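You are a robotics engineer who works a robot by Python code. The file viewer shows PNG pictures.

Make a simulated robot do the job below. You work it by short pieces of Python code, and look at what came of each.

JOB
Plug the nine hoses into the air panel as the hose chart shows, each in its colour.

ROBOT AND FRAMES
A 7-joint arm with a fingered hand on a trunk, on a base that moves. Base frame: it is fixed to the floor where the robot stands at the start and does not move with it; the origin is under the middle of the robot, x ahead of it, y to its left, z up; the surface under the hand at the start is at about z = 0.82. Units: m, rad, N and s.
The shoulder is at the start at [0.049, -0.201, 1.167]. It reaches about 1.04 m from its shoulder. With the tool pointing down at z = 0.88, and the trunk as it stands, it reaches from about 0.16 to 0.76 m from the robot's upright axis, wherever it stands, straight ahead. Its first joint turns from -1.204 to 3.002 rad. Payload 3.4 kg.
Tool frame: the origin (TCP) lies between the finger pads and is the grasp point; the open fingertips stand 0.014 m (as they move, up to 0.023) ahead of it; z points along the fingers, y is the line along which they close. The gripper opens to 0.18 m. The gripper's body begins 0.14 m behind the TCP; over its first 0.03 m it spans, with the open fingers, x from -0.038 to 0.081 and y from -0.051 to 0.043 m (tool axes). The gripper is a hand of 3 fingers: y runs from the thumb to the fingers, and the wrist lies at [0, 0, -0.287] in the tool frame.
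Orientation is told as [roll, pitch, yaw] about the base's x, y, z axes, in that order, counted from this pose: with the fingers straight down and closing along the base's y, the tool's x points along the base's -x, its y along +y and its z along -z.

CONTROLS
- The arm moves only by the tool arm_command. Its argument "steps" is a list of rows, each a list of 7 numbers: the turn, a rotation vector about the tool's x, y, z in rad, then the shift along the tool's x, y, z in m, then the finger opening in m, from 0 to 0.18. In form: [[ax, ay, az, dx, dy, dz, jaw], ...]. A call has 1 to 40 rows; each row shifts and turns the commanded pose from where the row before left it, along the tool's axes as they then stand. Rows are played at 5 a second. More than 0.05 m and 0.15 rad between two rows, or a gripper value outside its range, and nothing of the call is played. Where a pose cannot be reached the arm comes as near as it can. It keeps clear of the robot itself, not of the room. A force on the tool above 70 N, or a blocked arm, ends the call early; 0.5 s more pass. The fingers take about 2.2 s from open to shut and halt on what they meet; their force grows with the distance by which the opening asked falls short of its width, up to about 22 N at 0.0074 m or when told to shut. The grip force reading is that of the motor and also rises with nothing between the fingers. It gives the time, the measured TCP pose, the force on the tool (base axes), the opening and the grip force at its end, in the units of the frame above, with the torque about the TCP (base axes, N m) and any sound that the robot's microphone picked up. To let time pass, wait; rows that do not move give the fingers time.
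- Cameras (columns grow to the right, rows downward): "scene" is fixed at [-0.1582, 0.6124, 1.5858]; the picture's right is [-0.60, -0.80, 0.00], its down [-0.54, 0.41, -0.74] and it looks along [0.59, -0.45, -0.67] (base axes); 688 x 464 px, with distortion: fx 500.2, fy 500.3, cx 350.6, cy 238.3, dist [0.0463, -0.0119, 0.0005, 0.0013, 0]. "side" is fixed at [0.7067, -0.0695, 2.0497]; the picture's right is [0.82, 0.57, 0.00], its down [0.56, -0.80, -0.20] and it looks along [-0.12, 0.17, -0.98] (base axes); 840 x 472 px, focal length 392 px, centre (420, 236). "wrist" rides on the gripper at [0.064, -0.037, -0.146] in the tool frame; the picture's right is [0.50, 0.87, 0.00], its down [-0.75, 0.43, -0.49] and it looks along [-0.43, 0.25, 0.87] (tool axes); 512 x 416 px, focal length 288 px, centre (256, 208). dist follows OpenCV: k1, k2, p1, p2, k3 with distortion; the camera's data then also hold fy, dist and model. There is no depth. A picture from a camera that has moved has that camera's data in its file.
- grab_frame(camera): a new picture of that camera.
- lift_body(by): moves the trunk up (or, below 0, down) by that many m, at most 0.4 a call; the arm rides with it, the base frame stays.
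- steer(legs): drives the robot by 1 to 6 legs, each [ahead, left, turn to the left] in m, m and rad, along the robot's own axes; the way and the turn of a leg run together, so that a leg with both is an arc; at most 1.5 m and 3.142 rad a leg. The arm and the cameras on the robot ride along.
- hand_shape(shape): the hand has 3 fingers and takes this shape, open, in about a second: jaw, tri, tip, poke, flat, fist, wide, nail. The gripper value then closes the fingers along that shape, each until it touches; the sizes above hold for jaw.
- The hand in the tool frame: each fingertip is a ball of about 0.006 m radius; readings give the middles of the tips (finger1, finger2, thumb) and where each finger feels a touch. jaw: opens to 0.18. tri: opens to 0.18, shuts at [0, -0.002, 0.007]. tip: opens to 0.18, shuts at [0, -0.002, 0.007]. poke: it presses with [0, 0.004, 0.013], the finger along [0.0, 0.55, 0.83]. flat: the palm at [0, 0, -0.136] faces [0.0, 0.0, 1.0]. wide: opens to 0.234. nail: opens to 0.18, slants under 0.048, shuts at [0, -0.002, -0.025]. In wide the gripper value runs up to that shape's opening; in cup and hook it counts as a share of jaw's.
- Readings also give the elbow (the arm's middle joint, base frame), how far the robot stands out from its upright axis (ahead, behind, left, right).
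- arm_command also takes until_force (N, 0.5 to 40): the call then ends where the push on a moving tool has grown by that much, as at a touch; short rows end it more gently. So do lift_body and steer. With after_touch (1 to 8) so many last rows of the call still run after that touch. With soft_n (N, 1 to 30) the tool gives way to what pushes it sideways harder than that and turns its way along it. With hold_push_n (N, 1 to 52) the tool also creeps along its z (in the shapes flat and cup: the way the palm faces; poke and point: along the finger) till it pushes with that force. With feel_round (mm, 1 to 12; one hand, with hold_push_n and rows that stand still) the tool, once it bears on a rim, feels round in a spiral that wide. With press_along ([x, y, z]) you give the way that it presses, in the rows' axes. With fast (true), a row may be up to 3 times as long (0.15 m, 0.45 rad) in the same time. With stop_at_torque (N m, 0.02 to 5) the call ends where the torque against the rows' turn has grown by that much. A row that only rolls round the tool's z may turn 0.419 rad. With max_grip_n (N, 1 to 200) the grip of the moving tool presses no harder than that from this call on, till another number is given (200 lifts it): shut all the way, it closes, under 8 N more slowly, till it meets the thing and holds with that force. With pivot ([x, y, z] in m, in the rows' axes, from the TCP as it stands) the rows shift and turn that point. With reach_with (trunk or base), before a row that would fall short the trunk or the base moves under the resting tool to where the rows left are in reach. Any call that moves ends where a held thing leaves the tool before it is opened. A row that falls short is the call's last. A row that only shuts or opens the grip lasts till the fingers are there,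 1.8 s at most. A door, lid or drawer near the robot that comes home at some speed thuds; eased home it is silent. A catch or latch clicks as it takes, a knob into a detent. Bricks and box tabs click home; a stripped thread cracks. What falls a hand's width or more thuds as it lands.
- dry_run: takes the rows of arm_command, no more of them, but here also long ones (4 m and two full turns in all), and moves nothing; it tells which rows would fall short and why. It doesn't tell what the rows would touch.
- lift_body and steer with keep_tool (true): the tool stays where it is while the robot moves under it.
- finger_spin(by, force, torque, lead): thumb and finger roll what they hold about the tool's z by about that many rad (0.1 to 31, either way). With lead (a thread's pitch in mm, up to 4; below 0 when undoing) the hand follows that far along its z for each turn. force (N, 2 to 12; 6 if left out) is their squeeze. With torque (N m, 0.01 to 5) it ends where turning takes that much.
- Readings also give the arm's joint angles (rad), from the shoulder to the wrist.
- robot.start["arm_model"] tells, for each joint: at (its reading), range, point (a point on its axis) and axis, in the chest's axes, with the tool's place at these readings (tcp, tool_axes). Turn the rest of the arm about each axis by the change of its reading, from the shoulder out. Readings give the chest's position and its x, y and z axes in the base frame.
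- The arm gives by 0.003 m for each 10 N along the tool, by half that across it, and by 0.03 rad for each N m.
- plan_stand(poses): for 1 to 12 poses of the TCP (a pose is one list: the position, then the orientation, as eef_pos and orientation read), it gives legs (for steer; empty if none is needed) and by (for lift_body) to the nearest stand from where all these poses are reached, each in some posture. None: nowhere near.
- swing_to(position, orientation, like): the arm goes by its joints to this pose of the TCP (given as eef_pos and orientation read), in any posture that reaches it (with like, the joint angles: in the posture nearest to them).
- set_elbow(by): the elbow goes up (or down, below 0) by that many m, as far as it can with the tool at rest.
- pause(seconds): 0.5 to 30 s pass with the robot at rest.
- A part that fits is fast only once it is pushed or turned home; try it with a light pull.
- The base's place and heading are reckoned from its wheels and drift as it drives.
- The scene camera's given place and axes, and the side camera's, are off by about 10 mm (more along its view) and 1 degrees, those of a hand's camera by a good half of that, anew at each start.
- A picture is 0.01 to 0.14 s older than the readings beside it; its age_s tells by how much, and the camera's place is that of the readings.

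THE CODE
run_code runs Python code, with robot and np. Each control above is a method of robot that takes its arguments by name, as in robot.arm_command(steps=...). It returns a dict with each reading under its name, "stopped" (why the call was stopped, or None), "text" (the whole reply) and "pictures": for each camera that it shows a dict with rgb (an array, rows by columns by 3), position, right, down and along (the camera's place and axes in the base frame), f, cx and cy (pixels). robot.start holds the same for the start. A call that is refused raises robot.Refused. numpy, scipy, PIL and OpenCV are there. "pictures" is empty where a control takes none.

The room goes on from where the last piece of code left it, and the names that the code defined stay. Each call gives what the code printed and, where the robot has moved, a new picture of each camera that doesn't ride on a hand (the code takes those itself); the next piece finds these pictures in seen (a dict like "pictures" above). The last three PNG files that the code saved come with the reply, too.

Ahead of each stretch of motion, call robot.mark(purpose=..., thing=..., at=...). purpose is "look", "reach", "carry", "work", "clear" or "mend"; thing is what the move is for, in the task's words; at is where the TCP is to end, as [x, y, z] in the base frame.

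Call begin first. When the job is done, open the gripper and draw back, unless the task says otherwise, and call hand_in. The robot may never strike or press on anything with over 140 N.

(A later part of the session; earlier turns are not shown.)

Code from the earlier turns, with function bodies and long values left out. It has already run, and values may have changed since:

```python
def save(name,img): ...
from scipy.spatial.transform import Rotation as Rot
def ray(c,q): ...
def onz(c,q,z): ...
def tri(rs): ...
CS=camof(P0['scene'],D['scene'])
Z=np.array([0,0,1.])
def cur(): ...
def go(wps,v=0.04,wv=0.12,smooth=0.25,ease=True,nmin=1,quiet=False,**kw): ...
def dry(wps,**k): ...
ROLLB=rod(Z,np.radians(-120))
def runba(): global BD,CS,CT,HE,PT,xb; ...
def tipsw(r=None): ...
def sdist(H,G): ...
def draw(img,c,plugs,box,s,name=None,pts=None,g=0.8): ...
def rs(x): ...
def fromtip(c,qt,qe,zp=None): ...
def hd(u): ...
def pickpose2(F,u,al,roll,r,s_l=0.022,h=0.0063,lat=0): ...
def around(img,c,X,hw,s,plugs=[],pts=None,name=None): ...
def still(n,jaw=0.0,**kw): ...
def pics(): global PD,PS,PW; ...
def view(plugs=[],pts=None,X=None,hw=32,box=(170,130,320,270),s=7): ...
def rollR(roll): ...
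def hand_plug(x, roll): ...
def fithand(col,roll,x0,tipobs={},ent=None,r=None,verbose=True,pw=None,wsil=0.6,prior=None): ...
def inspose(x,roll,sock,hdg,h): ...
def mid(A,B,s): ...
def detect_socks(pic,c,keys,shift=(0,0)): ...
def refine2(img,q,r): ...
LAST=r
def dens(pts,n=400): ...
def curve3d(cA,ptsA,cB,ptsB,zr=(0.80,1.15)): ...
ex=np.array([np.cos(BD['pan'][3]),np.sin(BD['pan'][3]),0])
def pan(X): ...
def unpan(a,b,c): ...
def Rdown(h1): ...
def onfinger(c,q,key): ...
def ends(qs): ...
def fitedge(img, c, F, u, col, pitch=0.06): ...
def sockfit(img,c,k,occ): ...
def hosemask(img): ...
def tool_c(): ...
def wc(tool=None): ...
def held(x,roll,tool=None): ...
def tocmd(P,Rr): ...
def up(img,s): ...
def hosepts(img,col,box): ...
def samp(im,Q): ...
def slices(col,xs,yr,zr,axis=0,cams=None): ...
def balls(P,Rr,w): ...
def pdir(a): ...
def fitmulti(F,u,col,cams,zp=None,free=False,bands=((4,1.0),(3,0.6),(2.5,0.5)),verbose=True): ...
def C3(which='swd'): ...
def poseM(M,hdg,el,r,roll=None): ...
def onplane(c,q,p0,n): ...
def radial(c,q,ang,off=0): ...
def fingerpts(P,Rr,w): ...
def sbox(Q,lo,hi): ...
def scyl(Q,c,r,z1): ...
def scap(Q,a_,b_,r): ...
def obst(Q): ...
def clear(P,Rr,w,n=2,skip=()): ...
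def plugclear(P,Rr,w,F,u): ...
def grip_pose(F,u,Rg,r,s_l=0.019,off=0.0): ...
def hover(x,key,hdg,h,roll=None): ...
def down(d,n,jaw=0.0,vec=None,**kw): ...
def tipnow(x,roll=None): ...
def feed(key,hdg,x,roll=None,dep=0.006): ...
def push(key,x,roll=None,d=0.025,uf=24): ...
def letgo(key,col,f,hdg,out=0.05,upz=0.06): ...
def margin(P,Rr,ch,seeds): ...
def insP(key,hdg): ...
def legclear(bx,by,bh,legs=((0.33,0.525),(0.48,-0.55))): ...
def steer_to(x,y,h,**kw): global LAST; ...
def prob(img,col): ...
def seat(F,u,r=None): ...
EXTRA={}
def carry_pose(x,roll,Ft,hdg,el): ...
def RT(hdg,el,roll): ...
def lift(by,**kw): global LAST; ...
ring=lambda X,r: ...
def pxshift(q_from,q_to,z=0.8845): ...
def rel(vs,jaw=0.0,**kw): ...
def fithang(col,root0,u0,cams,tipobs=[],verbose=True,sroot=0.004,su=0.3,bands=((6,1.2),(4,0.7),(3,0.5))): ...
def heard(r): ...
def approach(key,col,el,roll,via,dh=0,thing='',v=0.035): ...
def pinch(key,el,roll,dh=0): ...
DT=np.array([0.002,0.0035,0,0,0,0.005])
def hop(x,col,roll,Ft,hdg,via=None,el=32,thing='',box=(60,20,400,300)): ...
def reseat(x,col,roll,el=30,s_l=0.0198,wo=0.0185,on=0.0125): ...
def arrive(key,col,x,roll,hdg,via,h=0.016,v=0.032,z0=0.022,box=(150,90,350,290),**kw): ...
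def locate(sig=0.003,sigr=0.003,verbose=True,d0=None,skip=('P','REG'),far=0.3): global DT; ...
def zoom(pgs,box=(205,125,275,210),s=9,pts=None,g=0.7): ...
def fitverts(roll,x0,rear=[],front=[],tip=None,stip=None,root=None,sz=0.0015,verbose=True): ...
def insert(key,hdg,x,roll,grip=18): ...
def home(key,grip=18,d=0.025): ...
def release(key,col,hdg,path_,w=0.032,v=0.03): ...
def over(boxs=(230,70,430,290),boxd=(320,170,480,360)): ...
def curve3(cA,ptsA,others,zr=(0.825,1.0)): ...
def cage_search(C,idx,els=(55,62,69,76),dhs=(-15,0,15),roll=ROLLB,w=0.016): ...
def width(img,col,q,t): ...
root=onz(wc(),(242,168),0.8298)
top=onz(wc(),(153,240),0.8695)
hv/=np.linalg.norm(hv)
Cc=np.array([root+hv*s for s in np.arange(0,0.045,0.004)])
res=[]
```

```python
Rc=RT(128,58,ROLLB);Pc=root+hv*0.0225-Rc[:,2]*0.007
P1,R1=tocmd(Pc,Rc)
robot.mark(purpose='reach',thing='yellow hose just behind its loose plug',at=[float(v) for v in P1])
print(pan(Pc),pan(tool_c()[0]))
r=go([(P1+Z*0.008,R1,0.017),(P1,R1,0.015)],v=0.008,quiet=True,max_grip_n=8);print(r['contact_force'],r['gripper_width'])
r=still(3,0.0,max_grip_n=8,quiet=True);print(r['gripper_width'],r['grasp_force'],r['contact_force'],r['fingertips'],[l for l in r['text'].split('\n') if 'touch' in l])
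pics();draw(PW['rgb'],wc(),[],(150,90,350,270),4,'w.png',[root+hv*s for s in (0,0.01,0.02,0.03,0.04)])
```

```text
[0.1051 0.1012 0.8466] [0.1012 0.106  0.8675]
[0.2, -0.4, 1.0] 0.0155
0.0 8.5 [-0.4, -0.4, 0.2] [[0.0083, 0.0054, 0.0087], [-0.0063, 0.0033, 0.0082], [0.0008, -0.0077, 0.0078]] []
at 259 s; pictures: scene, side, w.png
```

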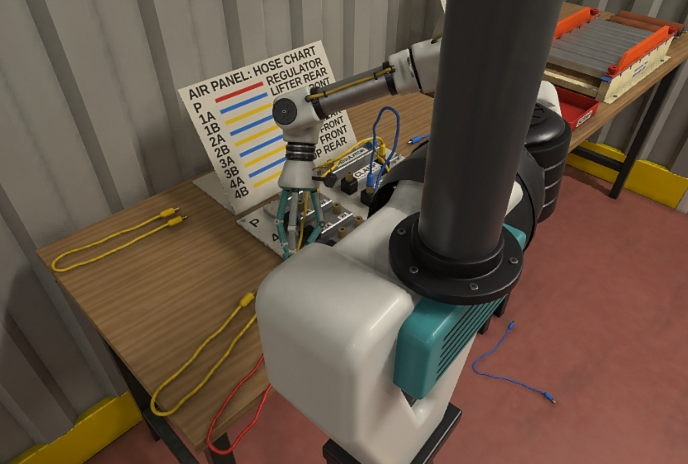

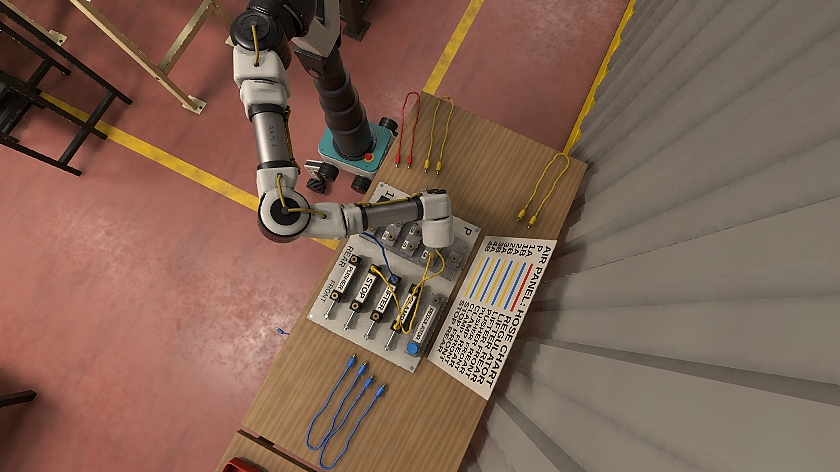

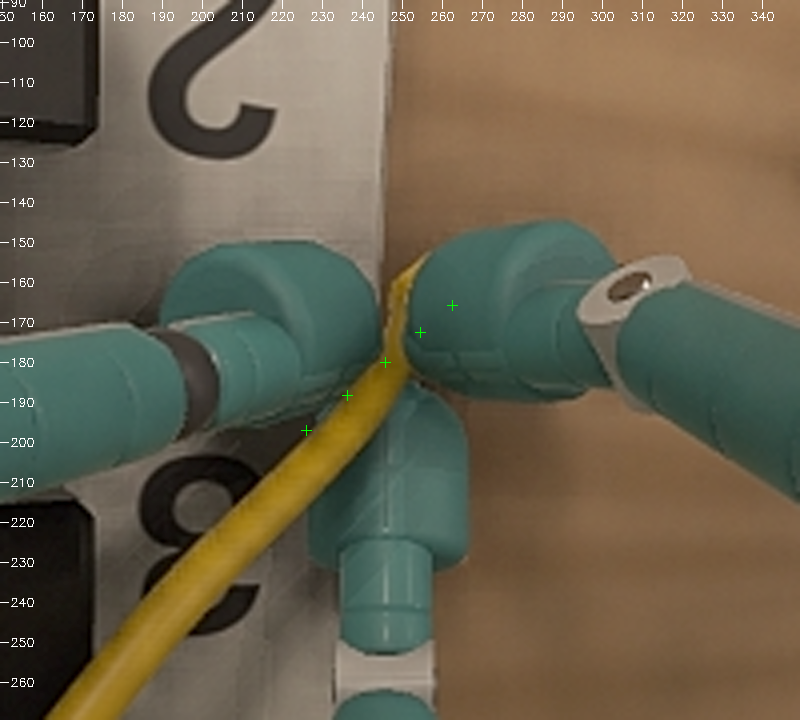

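```python
def hangpose(key,hdg,h,stub,roll,el=83):
    Rr=RT(hdg,el,roll)
    rt=np.array([0,0,0.007])+roll.T@np.array([0,-np.sin(np.radians(12)),np.cos(np.radians(12))])*stub
    return tocmd(PT[key]+Z*(h+0.046)-Rr@rt,Rr)
Ph,Rh=hangpose('3B',122,0.012,0.0225,ROLLB)
a0,A0=cur()
print(pan(Ph),pan(Ph+Rh@np.array([0.066,-0.038,-0.152])))
w=[(a0+Z*0.05+(Ph-a0)*[0.05,0.05,0],mid(A0,Rh,0.35),0),(a0+(Ph-a0)*[0.35,0.35,0]+Z*0.135,mid(A0,Rh,0.8),0),(Ph+Z*0.035+(a0-Ph)*[0.1,0.1,0],Rh,0),(Ph,Rh,0)]
r=dry(w,v=0.03);assert 'every row' in r['text']
print([pan(p).round(3) for p,_,_ in w])
robot.mark(purpose='carry',thing='yellow hose plug to socket 3B',at=[float(v) for v in Ph])
r=go(w,v=0.03,wv=0.1,quiet=True);print(r['stopped'],r['contact_force'],r['fingertips'],r['grasp_force'],heard(r))
pics();locate(sig=0.004,sigr=0.005)
a,A=tool_c();root0=a+A@(np.array([0,0,0.007])+ROLLB.T@np.array([0,-np.sin(0.2),np.cos(0.2)])*0.0225)
pg=fithang('Y',root0,-Z,C3('sw'));print('off',(1000*(pan(pg[0]+pg[1]*0.015)-pan(PT['3B']))).round(1))
view([pg],pts=[PT['3B']],X=PT['3B']+Z*0.04,hw=30,box=(170,130,330,290),s=5)
```

```text
[ 0.1385 -0.0611  0.9711] [ 0.0723 -0.0792  1.1266]
12 every row is in reach
fingertips at the last pose, as now bent (base frame): [[0.563, 0.094, 0.963], [0.576, 0.088, 0.963], [0.566, 0.079, 0.963]]
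[array([0.104, 0.09 , 0.897]), array([0.115, 0.042, 0.982]), array([ 0.135, -0.045,  1.006]), array([ 0.139, -0.061,  0.971])]
None [1.1, 0.0, 0.7] [[0.0083, 0.0054, 0.0087], [-0.0057, 0.0037, 0.009], [0.0008, -0.0077, 0.0078]] 7.9 []
DT [ 2.9  3.4 -0.1 -0.  -0.1  7.5] {'2A': 0.1, '2B': 0.0, '3A': 0.1, '3B': 0.1, '4A': 0.1}
root(tool) [ 4.3  4.7 19.8] tilt 14.7 toward 143 tip [ 0.1291 -0.0418  0.9083] [('s', 86, 0.21), ('w', 326, 0.27)]
off [-7.1  8.3 23.8]
at 262 s; pictures: scene, side, a.png, b.png
```

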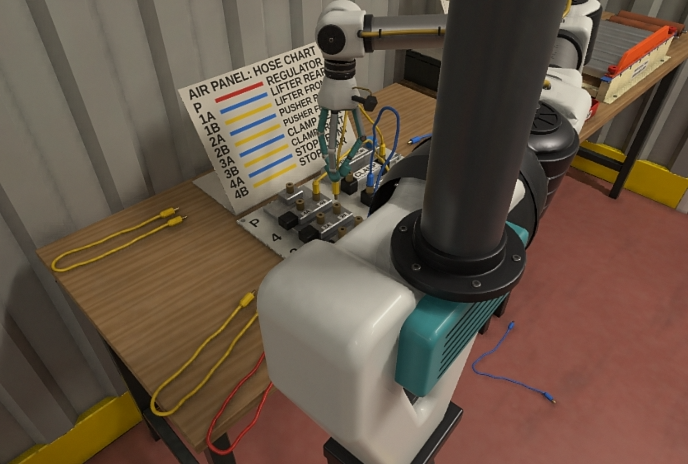

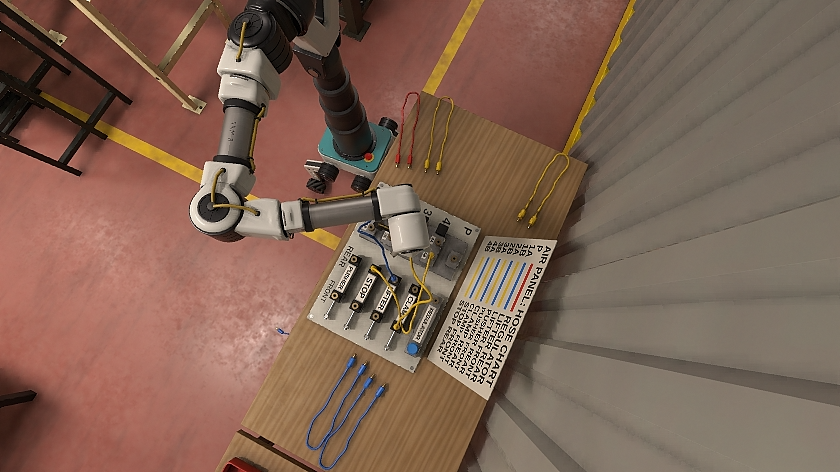

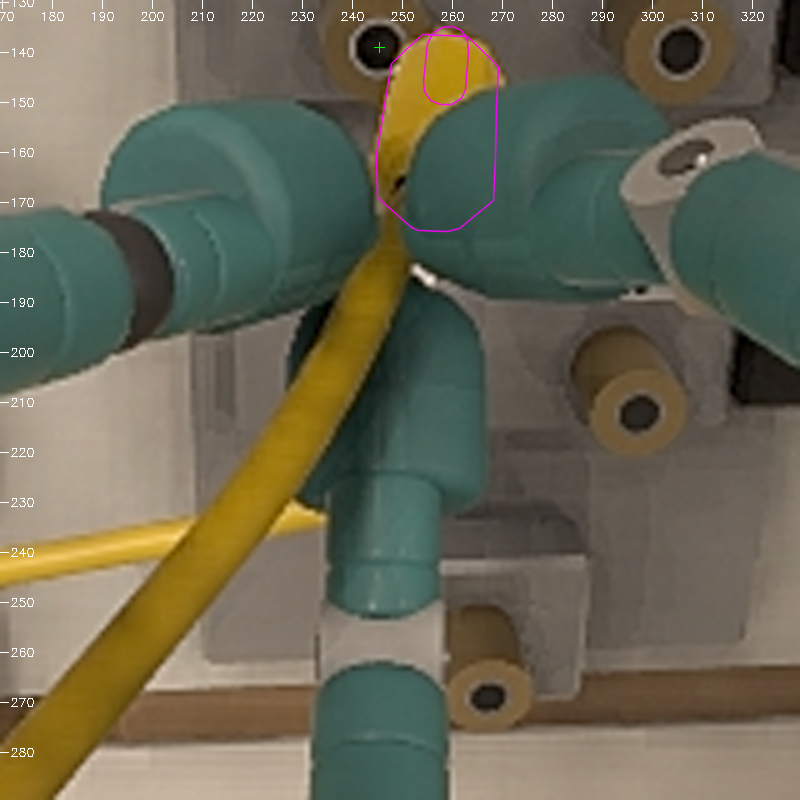

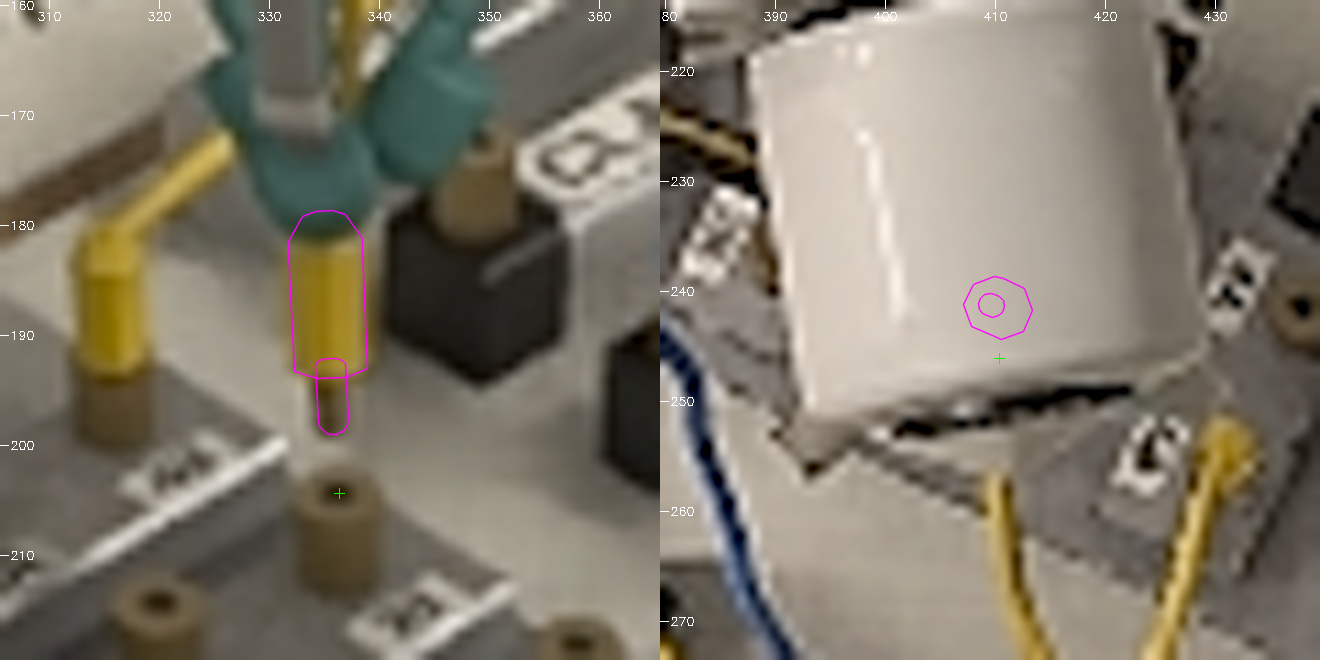

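```python
pgs=[]
for su,dz in ((0.01,0),(0.05,0),(0.3,0.005),(0.3,-0.003),(0.3,0.01)):
    pgs.append(fithang('Y',root0+Z*dz,-Z,C3('sw'),su=su,sroot=0.008))
save('a.png',np.hstack([draw(PW['rgb'],wc(),[pgs[0]],(225,120,290,195),9,None,g=0.7),draw(PW['rgb'],wc(),[pg],(225,120,290,195),9,None,g=0.7),draw(PW['rgb'],wc(),[],(225,120,290,195),9,None,g=0.7)]))
save('b.png',np.hstack([draw(PS['rgb'],CS,[p_],(320,168,352,212),15,None,g=0.7) for p_ in (pgs[0],pg)]+[draw(PS['rgb'],CS,[],(320,168,352,212),15,None,g=0.7)]))
```

```text
root(tool) [ 8.   3.2 19.4] tilt 8.3 toward 115 tip [ 0.1316 -0.0424  0.9079] [('s', 86, 0.25), ('w', 338, 0.3)]
root(tool) [ 5.4  4.2 19.8] tilt 12.5 toward 138 tip [ 0.1299 -0.0419  0.9079] [('s', 87, 0.21), ('w', 325, 0.26)]
root(tool) [ 4.1  4.8 19.6] tilt 15.2 toward 145 tip [ 0.1288 -0.0419  0.9086] [('s', 85, 0.21), ('w', 329, 0.28)]
root(tool) [ 3.9  4.9 19.7] tilt 15.7 toward 146 tip [ 0.1286 -0.0419  0.9086] [('s', 85, 0.21), ('w', 327, 0.27)]
root(tool) [ 4.5  4.7 19.3] tilt 14.5 toward 144 tip [ 0.129  -0.0419  0.9088] [('s', 85, 0.21), ('w', 326, 0.27)]
at 262 s; pictures: a.png, b.png
```

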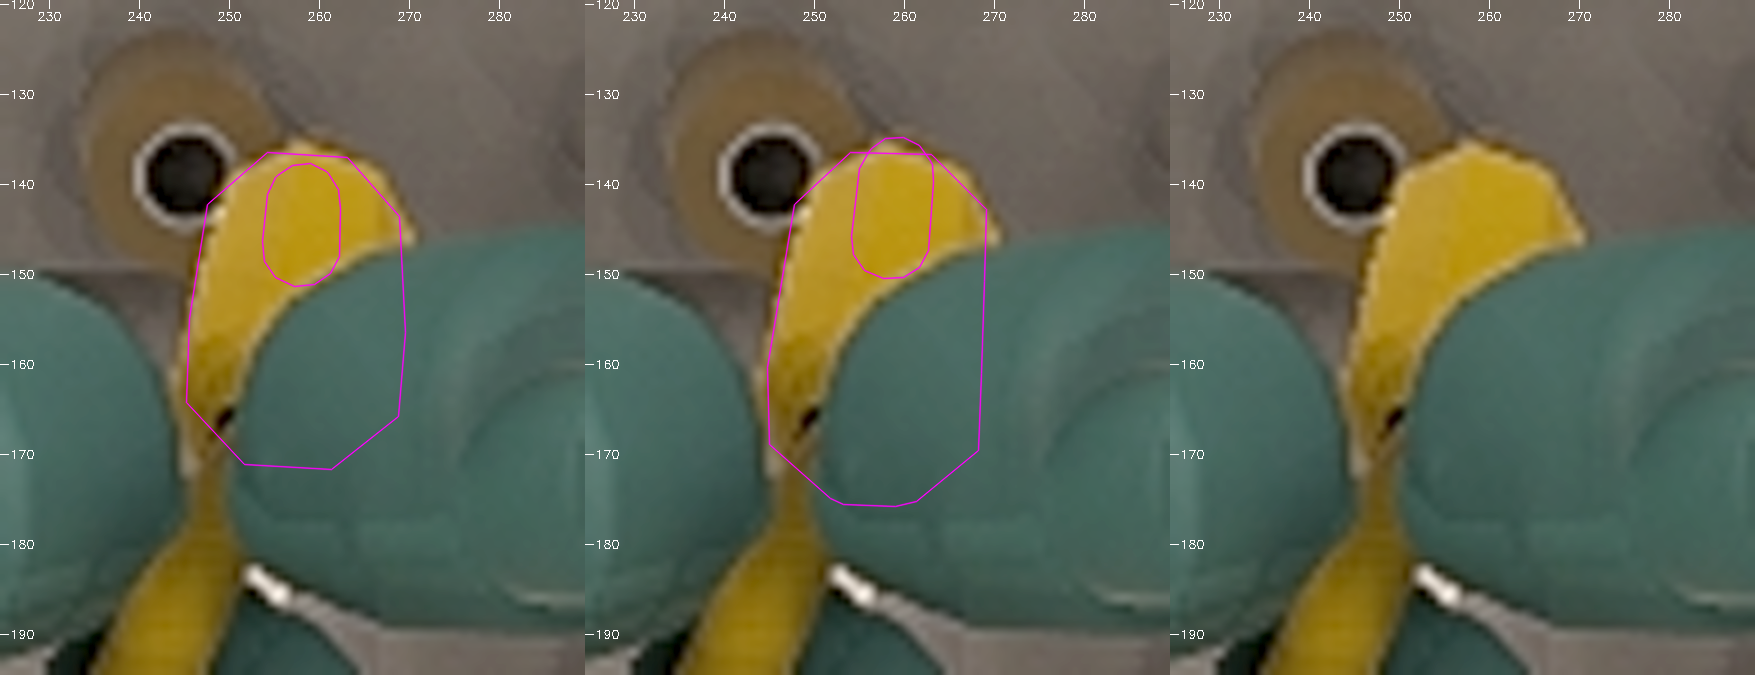

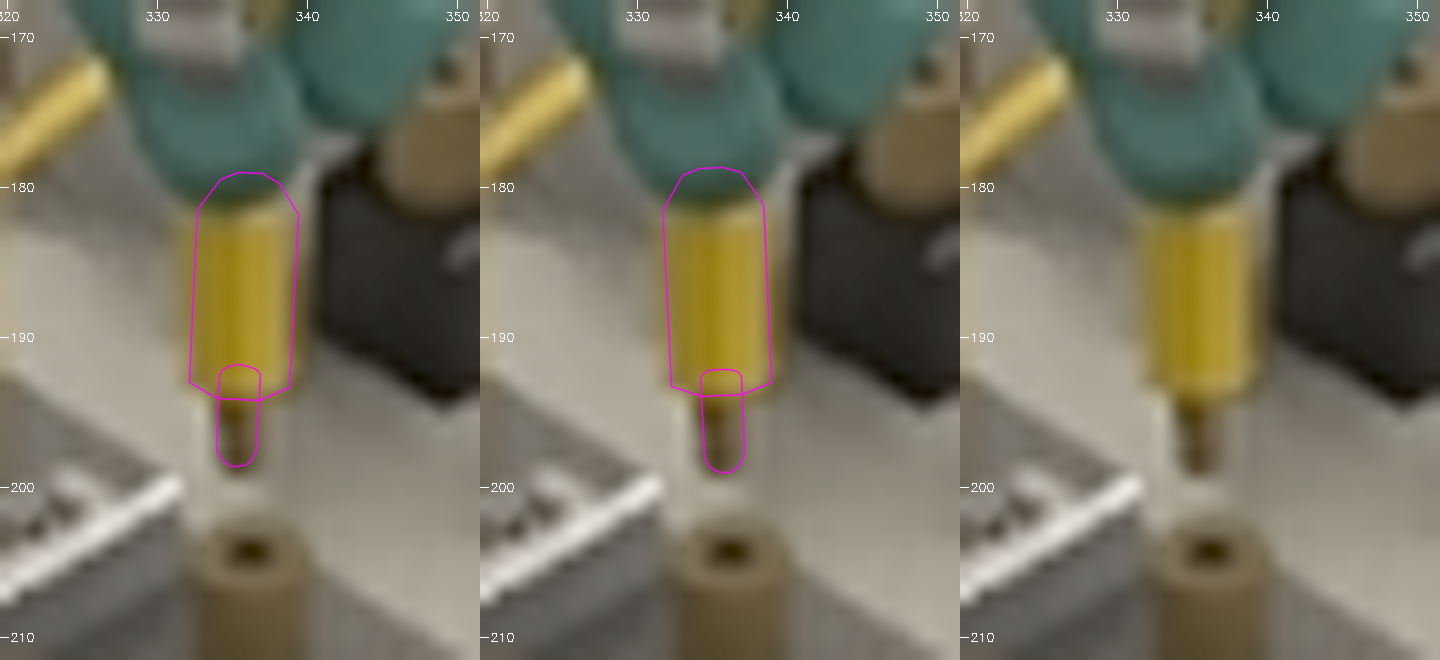

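```python
a,A=tool_c();rt=a+A@np.array([0.005,0.0043,0.0197]);tp=unpan(0.130,-0.0419,0.908)
Rn=RT(122,90,ROLLB);dR=Rn@A.T
tp_new=rt+ 0.5*(dR@(tp-rt)+(tp-rt))
sh=PT['3B']+Z*0.009-tp_new
Pn=rt+sh-Rn@(A.T@(rt-a));P1,R1=tocmd(Pn,Rn)
r=go([(P1,R1,0)],v=0.008,wv=0.05,quiet=True);print(r['contact_force'],r['fingertips'])
pics();locate()
a,A=tool_c();root0=a+A@np.array([0.005,0.0043,0.0197])
pgs=[fithang('Y',root0,-Z,C3('sw'),su=su,sroot=0.004) for su in (0.01,0.05,0.3)]
for p_ in pgs: print('off',(1000*(pan(p_[0]+p_[1]*0.015)-pan(PT['3B']))).round(1))
save('a.png',np.hstack([draw(PW['rgb'],wc(),[p_],(225,120,290,195),9,None,[PT['3B']],g=0.7) for p_ in (pgs[0],pgs[2])]+[draw(PW['rgb'],wc(),[],(225,120,290,195),9,None,g=0.7)]))
save('b.png',np.hstack([draw(PS['rgb'],CS,[p_],(320,168,352,212),15,None,[PT['3B']],g=0.7) for p_ in (pgs[0],pgs[2])]+[draw(PS['rgb'],CS,[],(320,168,352,212),15,None,g=0.7)]))
```

```text
[0.1, 0.0, 1.0] [[0.0083, 0.0054, 0.0087], [-0.0057, 0.0037, 0.009], [0.0008, -0.0077, 0.0078]]
DT [ 3.6  3.5  0.4  0.1 -0.1  7. ] {'2A': 0.0, '2B': 0.1, '3A': 0.1, '3B': 0.1, '4A': 0.1}
root(tool) [ 7.4  3.1 17.5] tilt 4.0 toward 89 tip [ 0.1401 -0.0517  0.895 ] [('s', 73, 0.3), ('w', 294, 0.27)]
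root(tool) [ 6.4  3.3 18.1] tilt 5.4 toward 109 tip [ 0.1396 -0.0512  0.8944] [('s', 76, 0.3), ('w', 293, 0.26)]
root(tool) [ 6.1  3.3 18.2] tilt 5.8 toward 113 tip [ 0.1395 -0.0511  0.8944] [('s', 76, 0.3), ('w', 294, 0.26)]
off [ 4.  -1.6 10.5]
off [ 3.5 -1.1 10. ]
off [ 3.4 -1.   9.9]
at 264 s; pictures: scene, side, a.png, b.png
```

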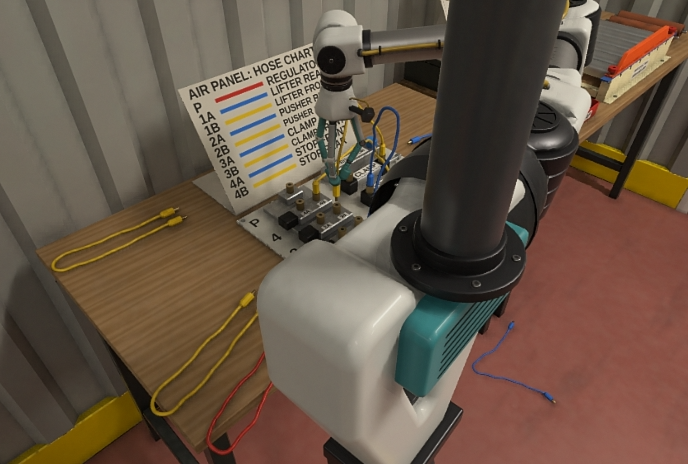

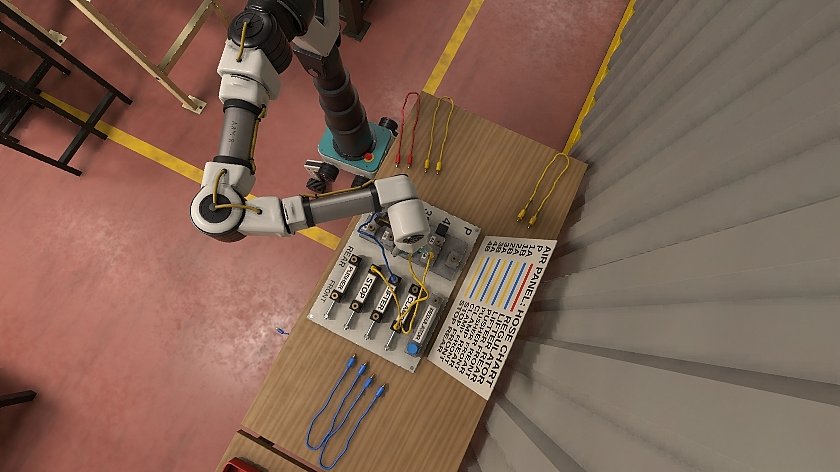

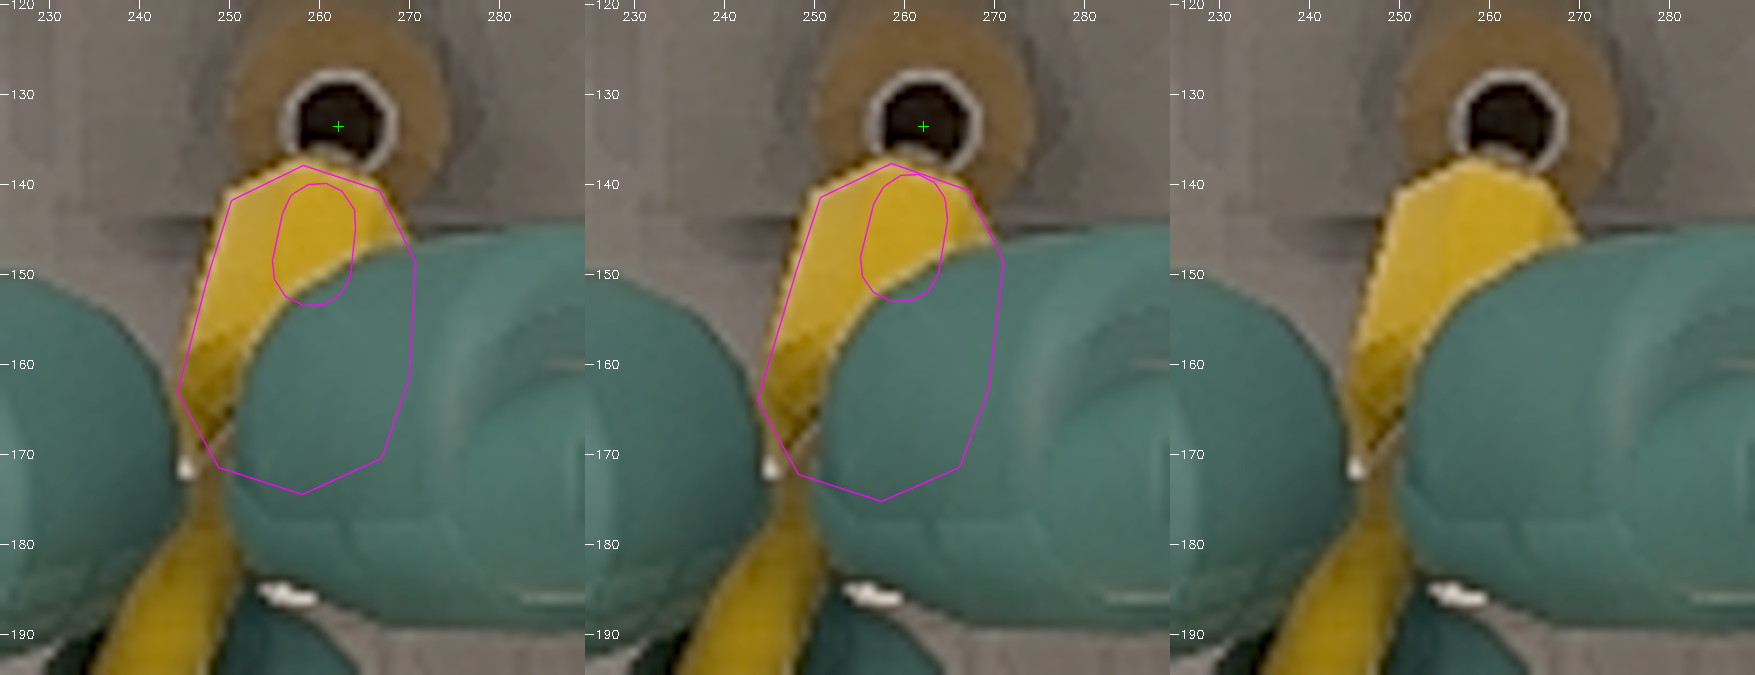

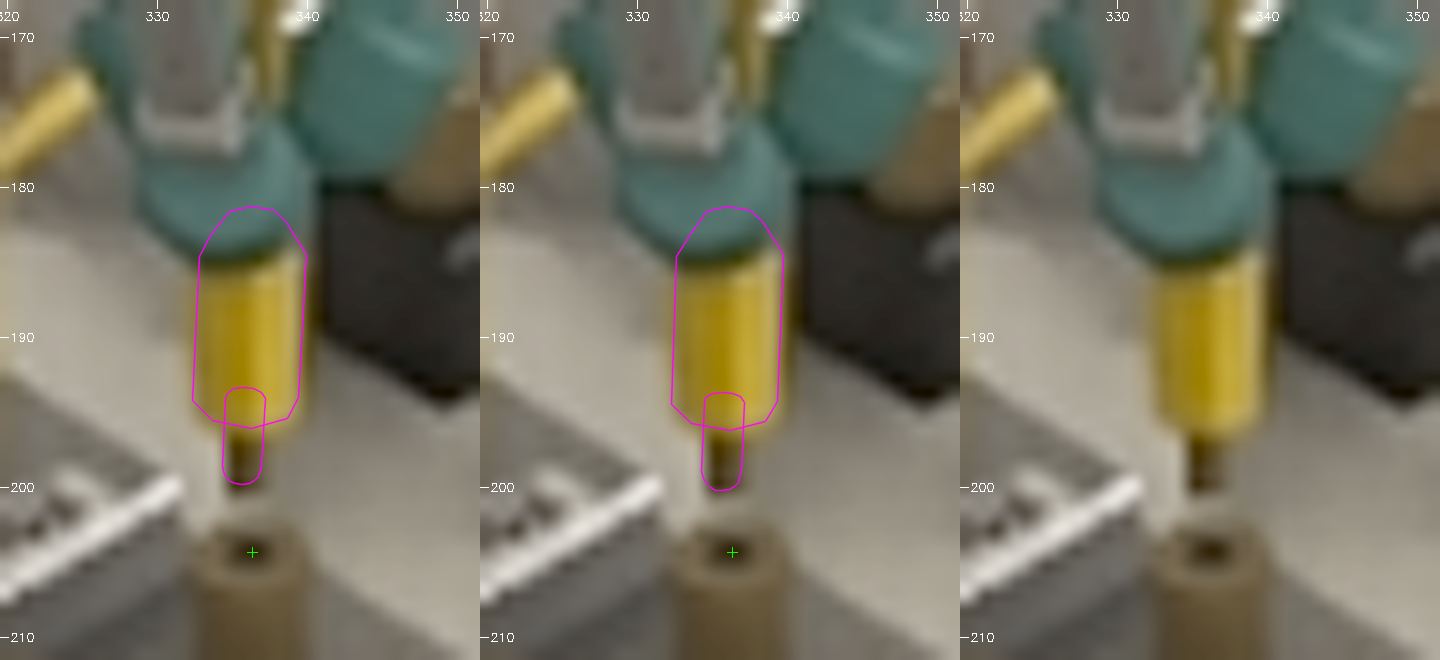

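```python
for su in (0.02,0.3):
    p_=fithang('Y',root0,-Z,C3('sw'),su=su,sroot=0.004,tipobs=[(wc(),np.array([260.5,140.0]),0.15),(CS,np.array([335.6,199.2]),0.2)])
    print('off',(1000*(pan(p_[0]+p_[1]*0.015)-pan(PT['3B']))).round(1))
X=ends([(wc(),(260.5,140.0)),(CS,(335.6,199.2))]);print(X, )
print((1000*(pan(X[0] if isinstance(X,tuple) else X)-pan(PT['3B']))).round(1))
save('a.png',np.hstack([draw(PW['rgb'],wc(),[p_],(245,122,280,152),22,None,[PT['3B']],g=0.6),draw(PW['rgb'],wc(),[],(245,122,280,152),22,None,g=0.6)]))
```

```text
root(tool) [ 5.3  4.5 17.3] tilt 7.5 toward 148 tip [ 0.1375 -0.0514  0.8954] [('s', 73, 0.29), ('w', 314, 0.28)]
off [ 1.4 -1.4 10.9]
root(tool) [ 5.   4.6 17.4] tilt 8.0 toward 149 tip [ 0.1374 -0.0514  0.8953] [('s', 71, 0.3), ('w', 313, 0.28)]
off [ 1.3 -1.4 10.9]
(array([0.5682, 0.0952, 0.8971]), [np.float64(0.0008930900012522053), np.float64(0.0008930900012522664)])
[ 2.1 -1.  12.6]
at 264 s; pictures: a.png
```

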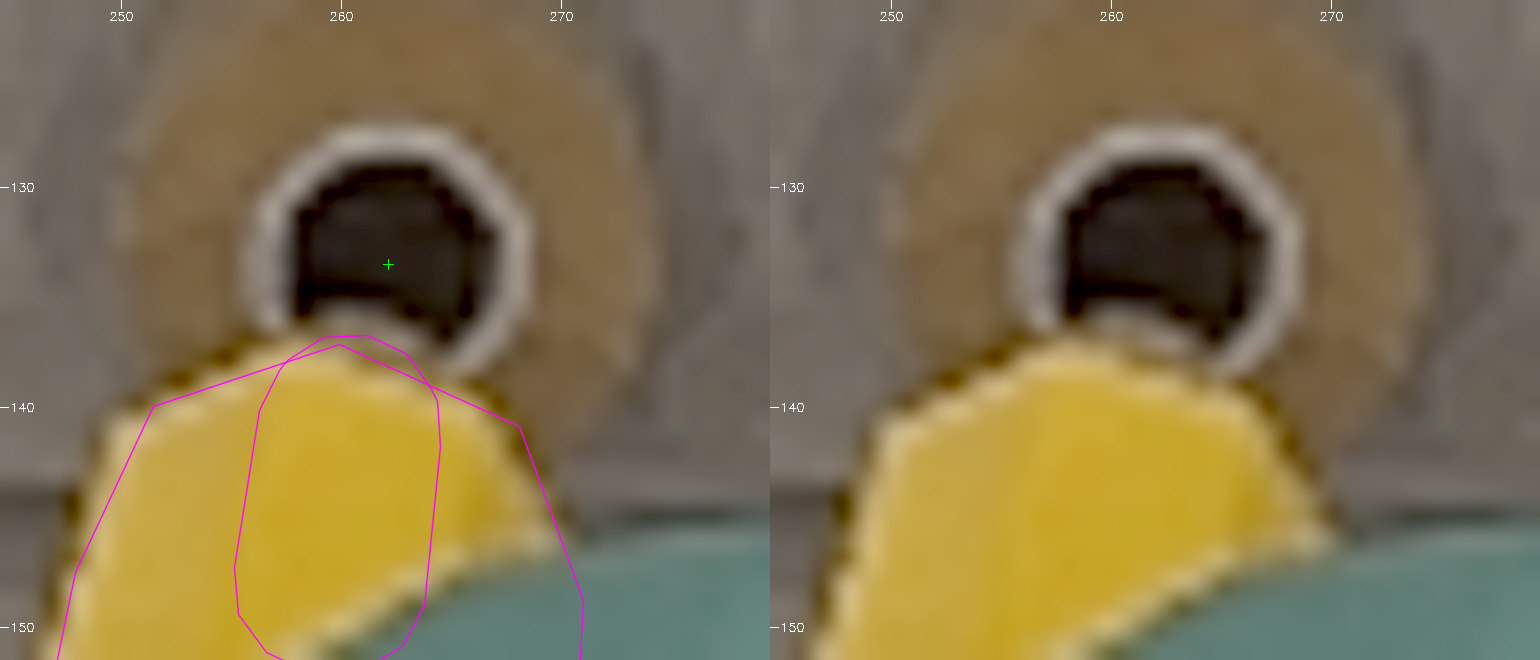

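```python
a,A=tool_c();F,u=p_[:2];tp=F+u*0.015
ax=np.cross(u,-Z);dR=Rot.from_rotvec(ax/np.linalg.norm(ax)*np.radians(4)).as_matrix()
Rn=dR@A;tpt=A.T@(tp-a)
def posetip(h): return tocmd(PT['3B']+Z*h-Rn@tpt,Rn)
P1,R1=posetip(0.004)
robot.mark(purpose='work',thing='push the plug into socket 3B',at=[float(v) for v in P1-Z*0.025])
r=go([(P1,R1,0)],v=0.004,wv=0.04,quiet=True)
pics();locate()
a,A=tool_c();p_=fithang('Y',a+A@np.array([0.005,0.0045,0.0174]),-Z,C3('sw'),su=0.2,sroot=0.002)
print('off',(1000*(pan(p_[0]+p_[1]*0.015)-pan(PT['3B']))).round(1))
save('a.png',np.hstack([draw(PW['rgb'],wc(),[p_],(245,122,280,152),22,None,[PT['3B']],g=0.6),draw(PW['rgb'],wc(),[],(245,122,280,152),22,None,g=0.6)]))
save('b.png',np.hstack([draw(PS['rgb'],CS,[p_],(320,172,352,212),15,None,[PT['3B']],g=0.7),draw(PS['rgb'],CS,[],(320,172,352,212),15,None,g=0.7)]))
```

```text
DT [ 2.7  4.1  0.3  0.1 -0.1  6.7] {'2A': 0.0, '2B': 0.0, '3A': 0.1, '4A': 0.2}
root(tool) [ 5.8  3.9 17.6] tilt 2.3 toward 118 tip [ 0.1372 -0.0503  0.8882] [('s', 67, 0.27), ('w', 304, 0.28)]
off [ 1.  -0.2  3.7]
at 266 s; pictures: scene, side, a.png, b.png
```

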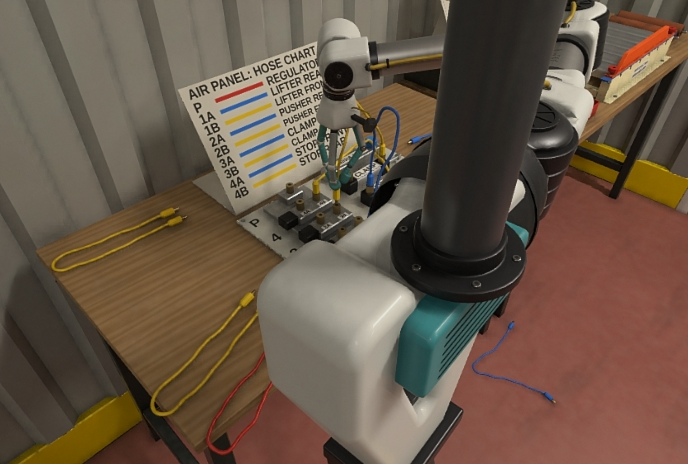

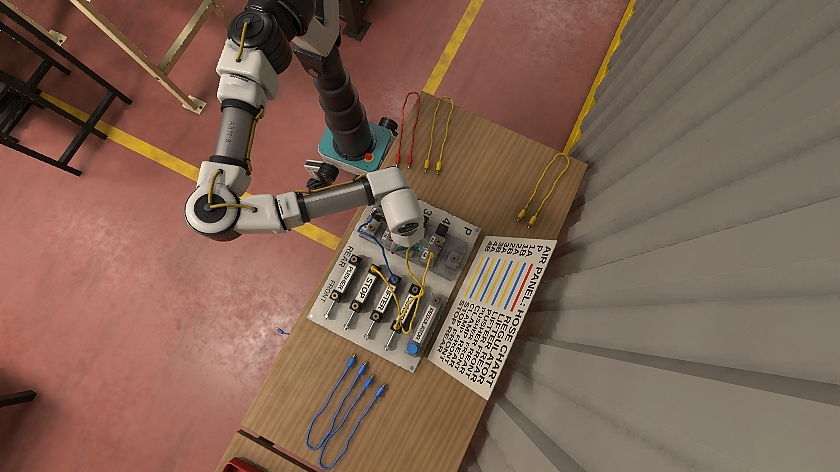

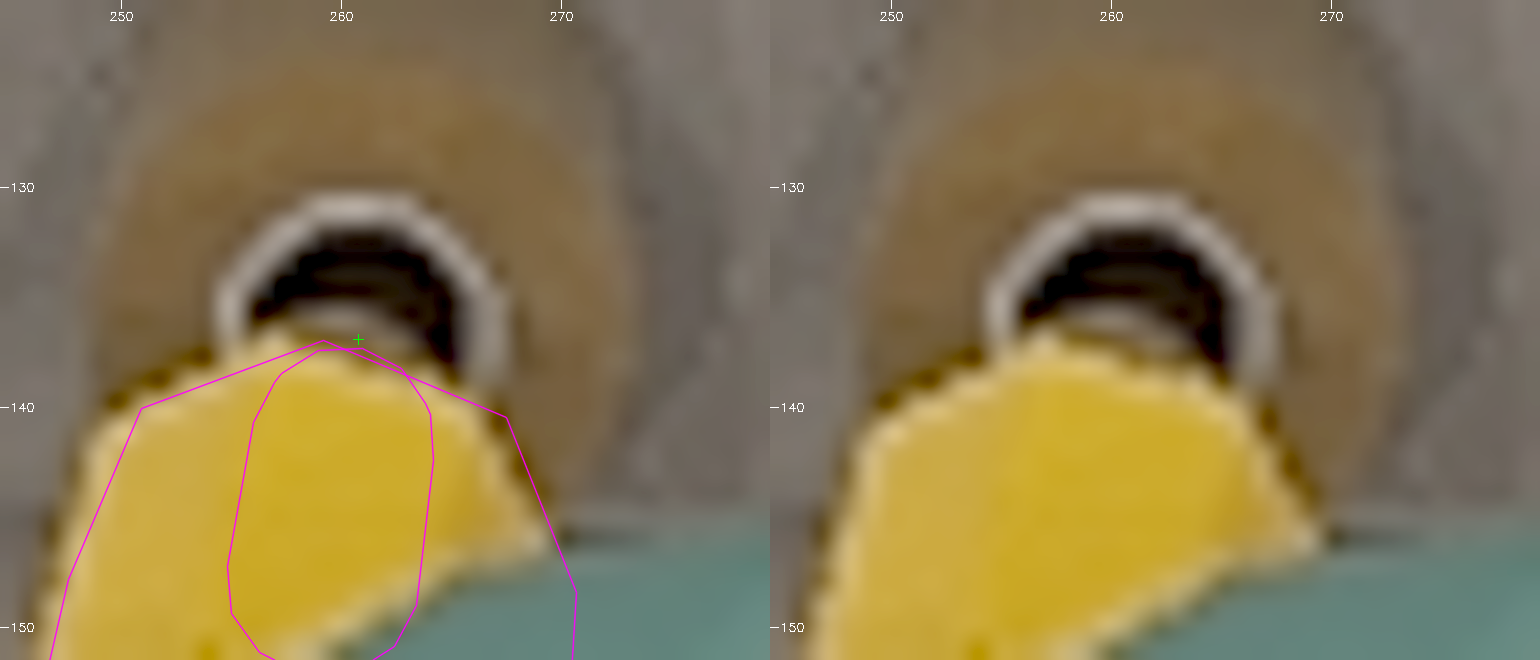

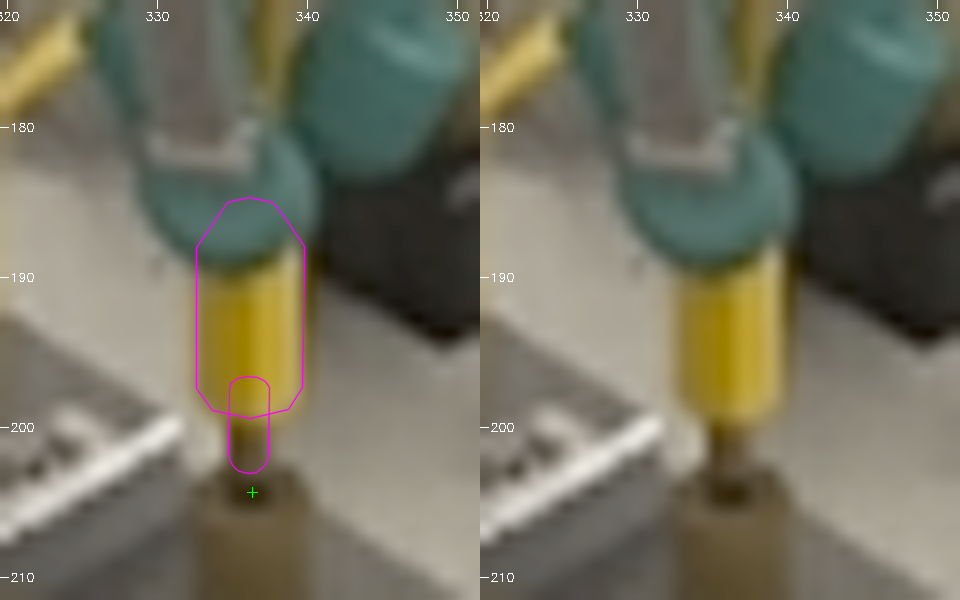

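```python
a0=cur()[0]
r=down(0.0105,4,until_force=6,quiet=True);dep=a0[2]-cur()[0][2]-0.004
print('fed',dep*1000,r['contact_force'],r['stopped'],heard(r))
if not(r['stopped'] and dep<0.0035):
    ok=home('3B',grip=13,d=0.024);print(ok)
pics()
save('b.png',draw(PS['rgb'],CS,[],(310,165,362,215),14,None,g=0.7))
draw(PW['rgb'],wc(),[],(200,110,310,210),7,'a.png')
```

```text
fed 4.299999999999974 [-0.1, -1.0, 3.2] None []
push [ 4.   2.6 -9.8] [1.3, -0.3, 30.1] False [] [[0.0081, 0.0039, 0.0084], [-0.0064, 0.0033, 0.0057], [0.0004, -0.0081, 0.0088]]
more [  2.3   2.7 -10.1] [2.8, 0.0, 36.0] []
False
at 270 s; pictures: scene, side, b.png, a.png
```

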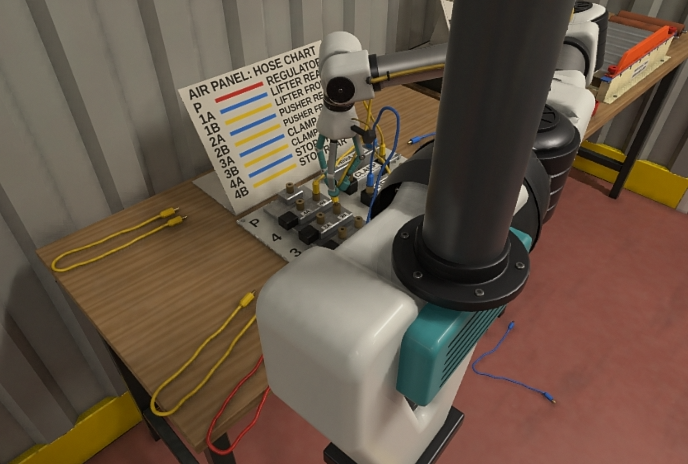

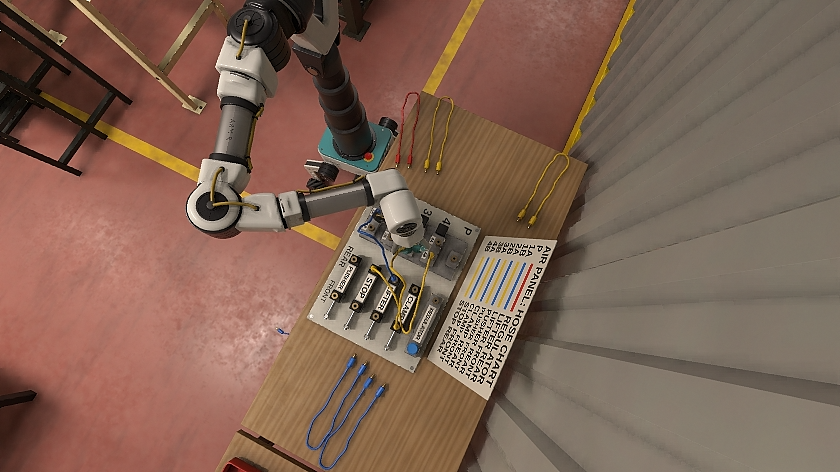

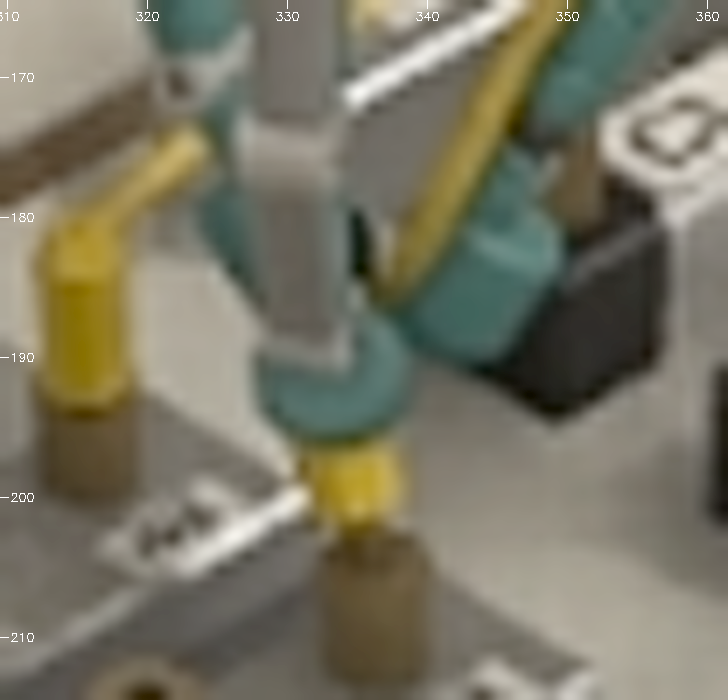

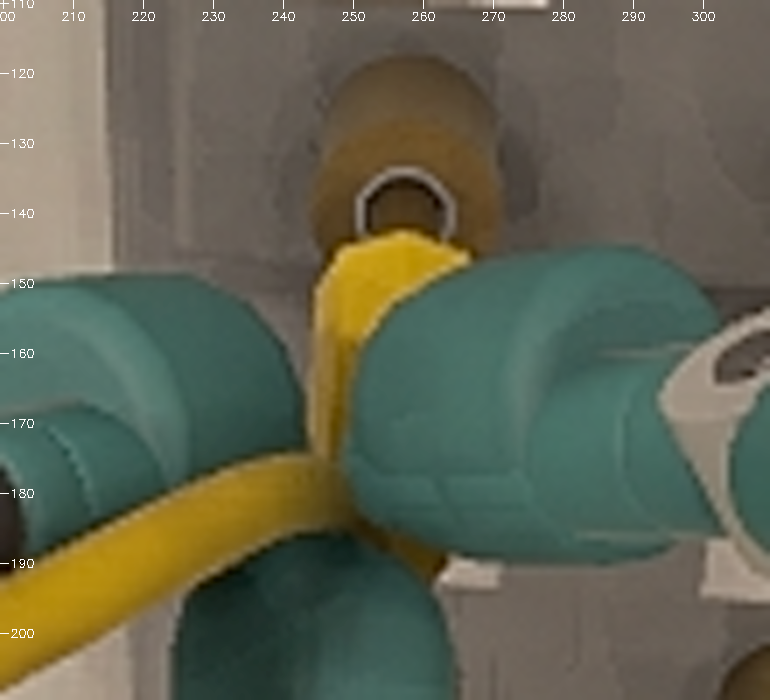

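```python
o=locate();a,A=tool_c()
print(pan(a),A.T@(PT['3B']-a))
for su in (0.3,):
  for u0 in (-Z,(-Z+0.25*pdir(-150))):
    u0=u0/np.linalg.norm(u0)
    p_=fithang('Y',PT['3B']-u0*0.041,u0,C3('sw'),su=su,sroot=0.005)
    F,u=p_[:2];print('tip',(1000*(pan(F+u*0.015)-pan(PT['3B']))).round(1),'root',(1000*(pan(F-u*0.031)-pan(PT['3B']))).round(1))
print('tips',(1000*(pan(tipsw()+DT[:3])-pan(PT['3B']))).round(1), LAST['text'])
save('a.png',np.hstack([draw(PW['rgb'],wc(),[p_],(225,120,290,205),9,None,[PT['3B']],g=0.6),draw(PW['rgb'],wc(),[],(225,120,290,205),9,None,g=0.6)]))
save('b.png',np.hstack([draw(PS['rgb'],CS,[p_],(320,172,352,212),15,None,[PT['3B']],g=0.7),draw(PS['rgb'],CS,[],(320,172,352,212),15,None,g=0.7)]))
```

```text
DT [ 4.1  3.3 -0.7 -0.1 -0.1  7. ] {'2A': 0.1, '2B': 0.1, '3A': 0.1, '3B': 0.1, '4A': 0.0}
[ 0.1434 -0.0553  0.9327] [0.0132 0.0006 0.0472]
root(tool) [5.  6.8 7. ] tilt 7.0 toward -144 tip [ 0.1383 -0.0505  0.8797] [('s', 47, 0.32), ('w', 327, 0.29)]
tip [ 2.2 -0.4 -4.7] root [ 6.7  2.9 40.9]
root(tool) [-0.2  7.4  9.1] tilt 15.7 toward -177 tip [ 0.1353 -0.0497  0.8794] [('s', 51, 0.35), ('w', 361, 0.34)]
tip [-0.8  0.3 -5. ] root [11.6  1.  39.3]
tips [[  2.7   1.8  39.2]
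 [ 14.1  -6.4  42.2]
 [  3.7 -13.8  39.2]] clock: 269.5
eef_pos: [0.5698, 0.0885, 0.9334]
orientation: [0.012, -0.092, -0.348]
contact_force: [2.8, 0.0, 36.0]
wrist_torque: [0.18, -0.23, 0.02]
gripper_width: 0.0001
grasp_force: 5.0
shape: tip
fingertips: [[0.0081, 0.0039, 0.0084], [-0.006, 0.0021, 0.0066], [-0.0001, -0.0094, 0.009]]
touch: [[0.005, 0.0058, 0.014], [-0.004, 0.0044, 0.013], -]
joint angles: [1.588, 1.417, -1.813, 2.093, 1.365, -1.328, -0.295]
elbow: [0.2562, -0.1212, 1.2895]
joints allow a turn about the tool's z of: [3.316, -2.618]
trunk travel left (down, up): [-0.401, 0.142]
robot x, y, heading: [0.0147, 0.4204, 0.226]
stands out: [0.524, 0.275, 0.255, 0.653]
chest position: [0.0196, 0.4162, 1.2986]
chest axes: [[0.9751, 0.2215, -0.0122], [-0.2215, 0.9752, 0.0021], [0.0123, 0.0007, 0.9999]]
at 270 s; pictures: a.png, b.png
```

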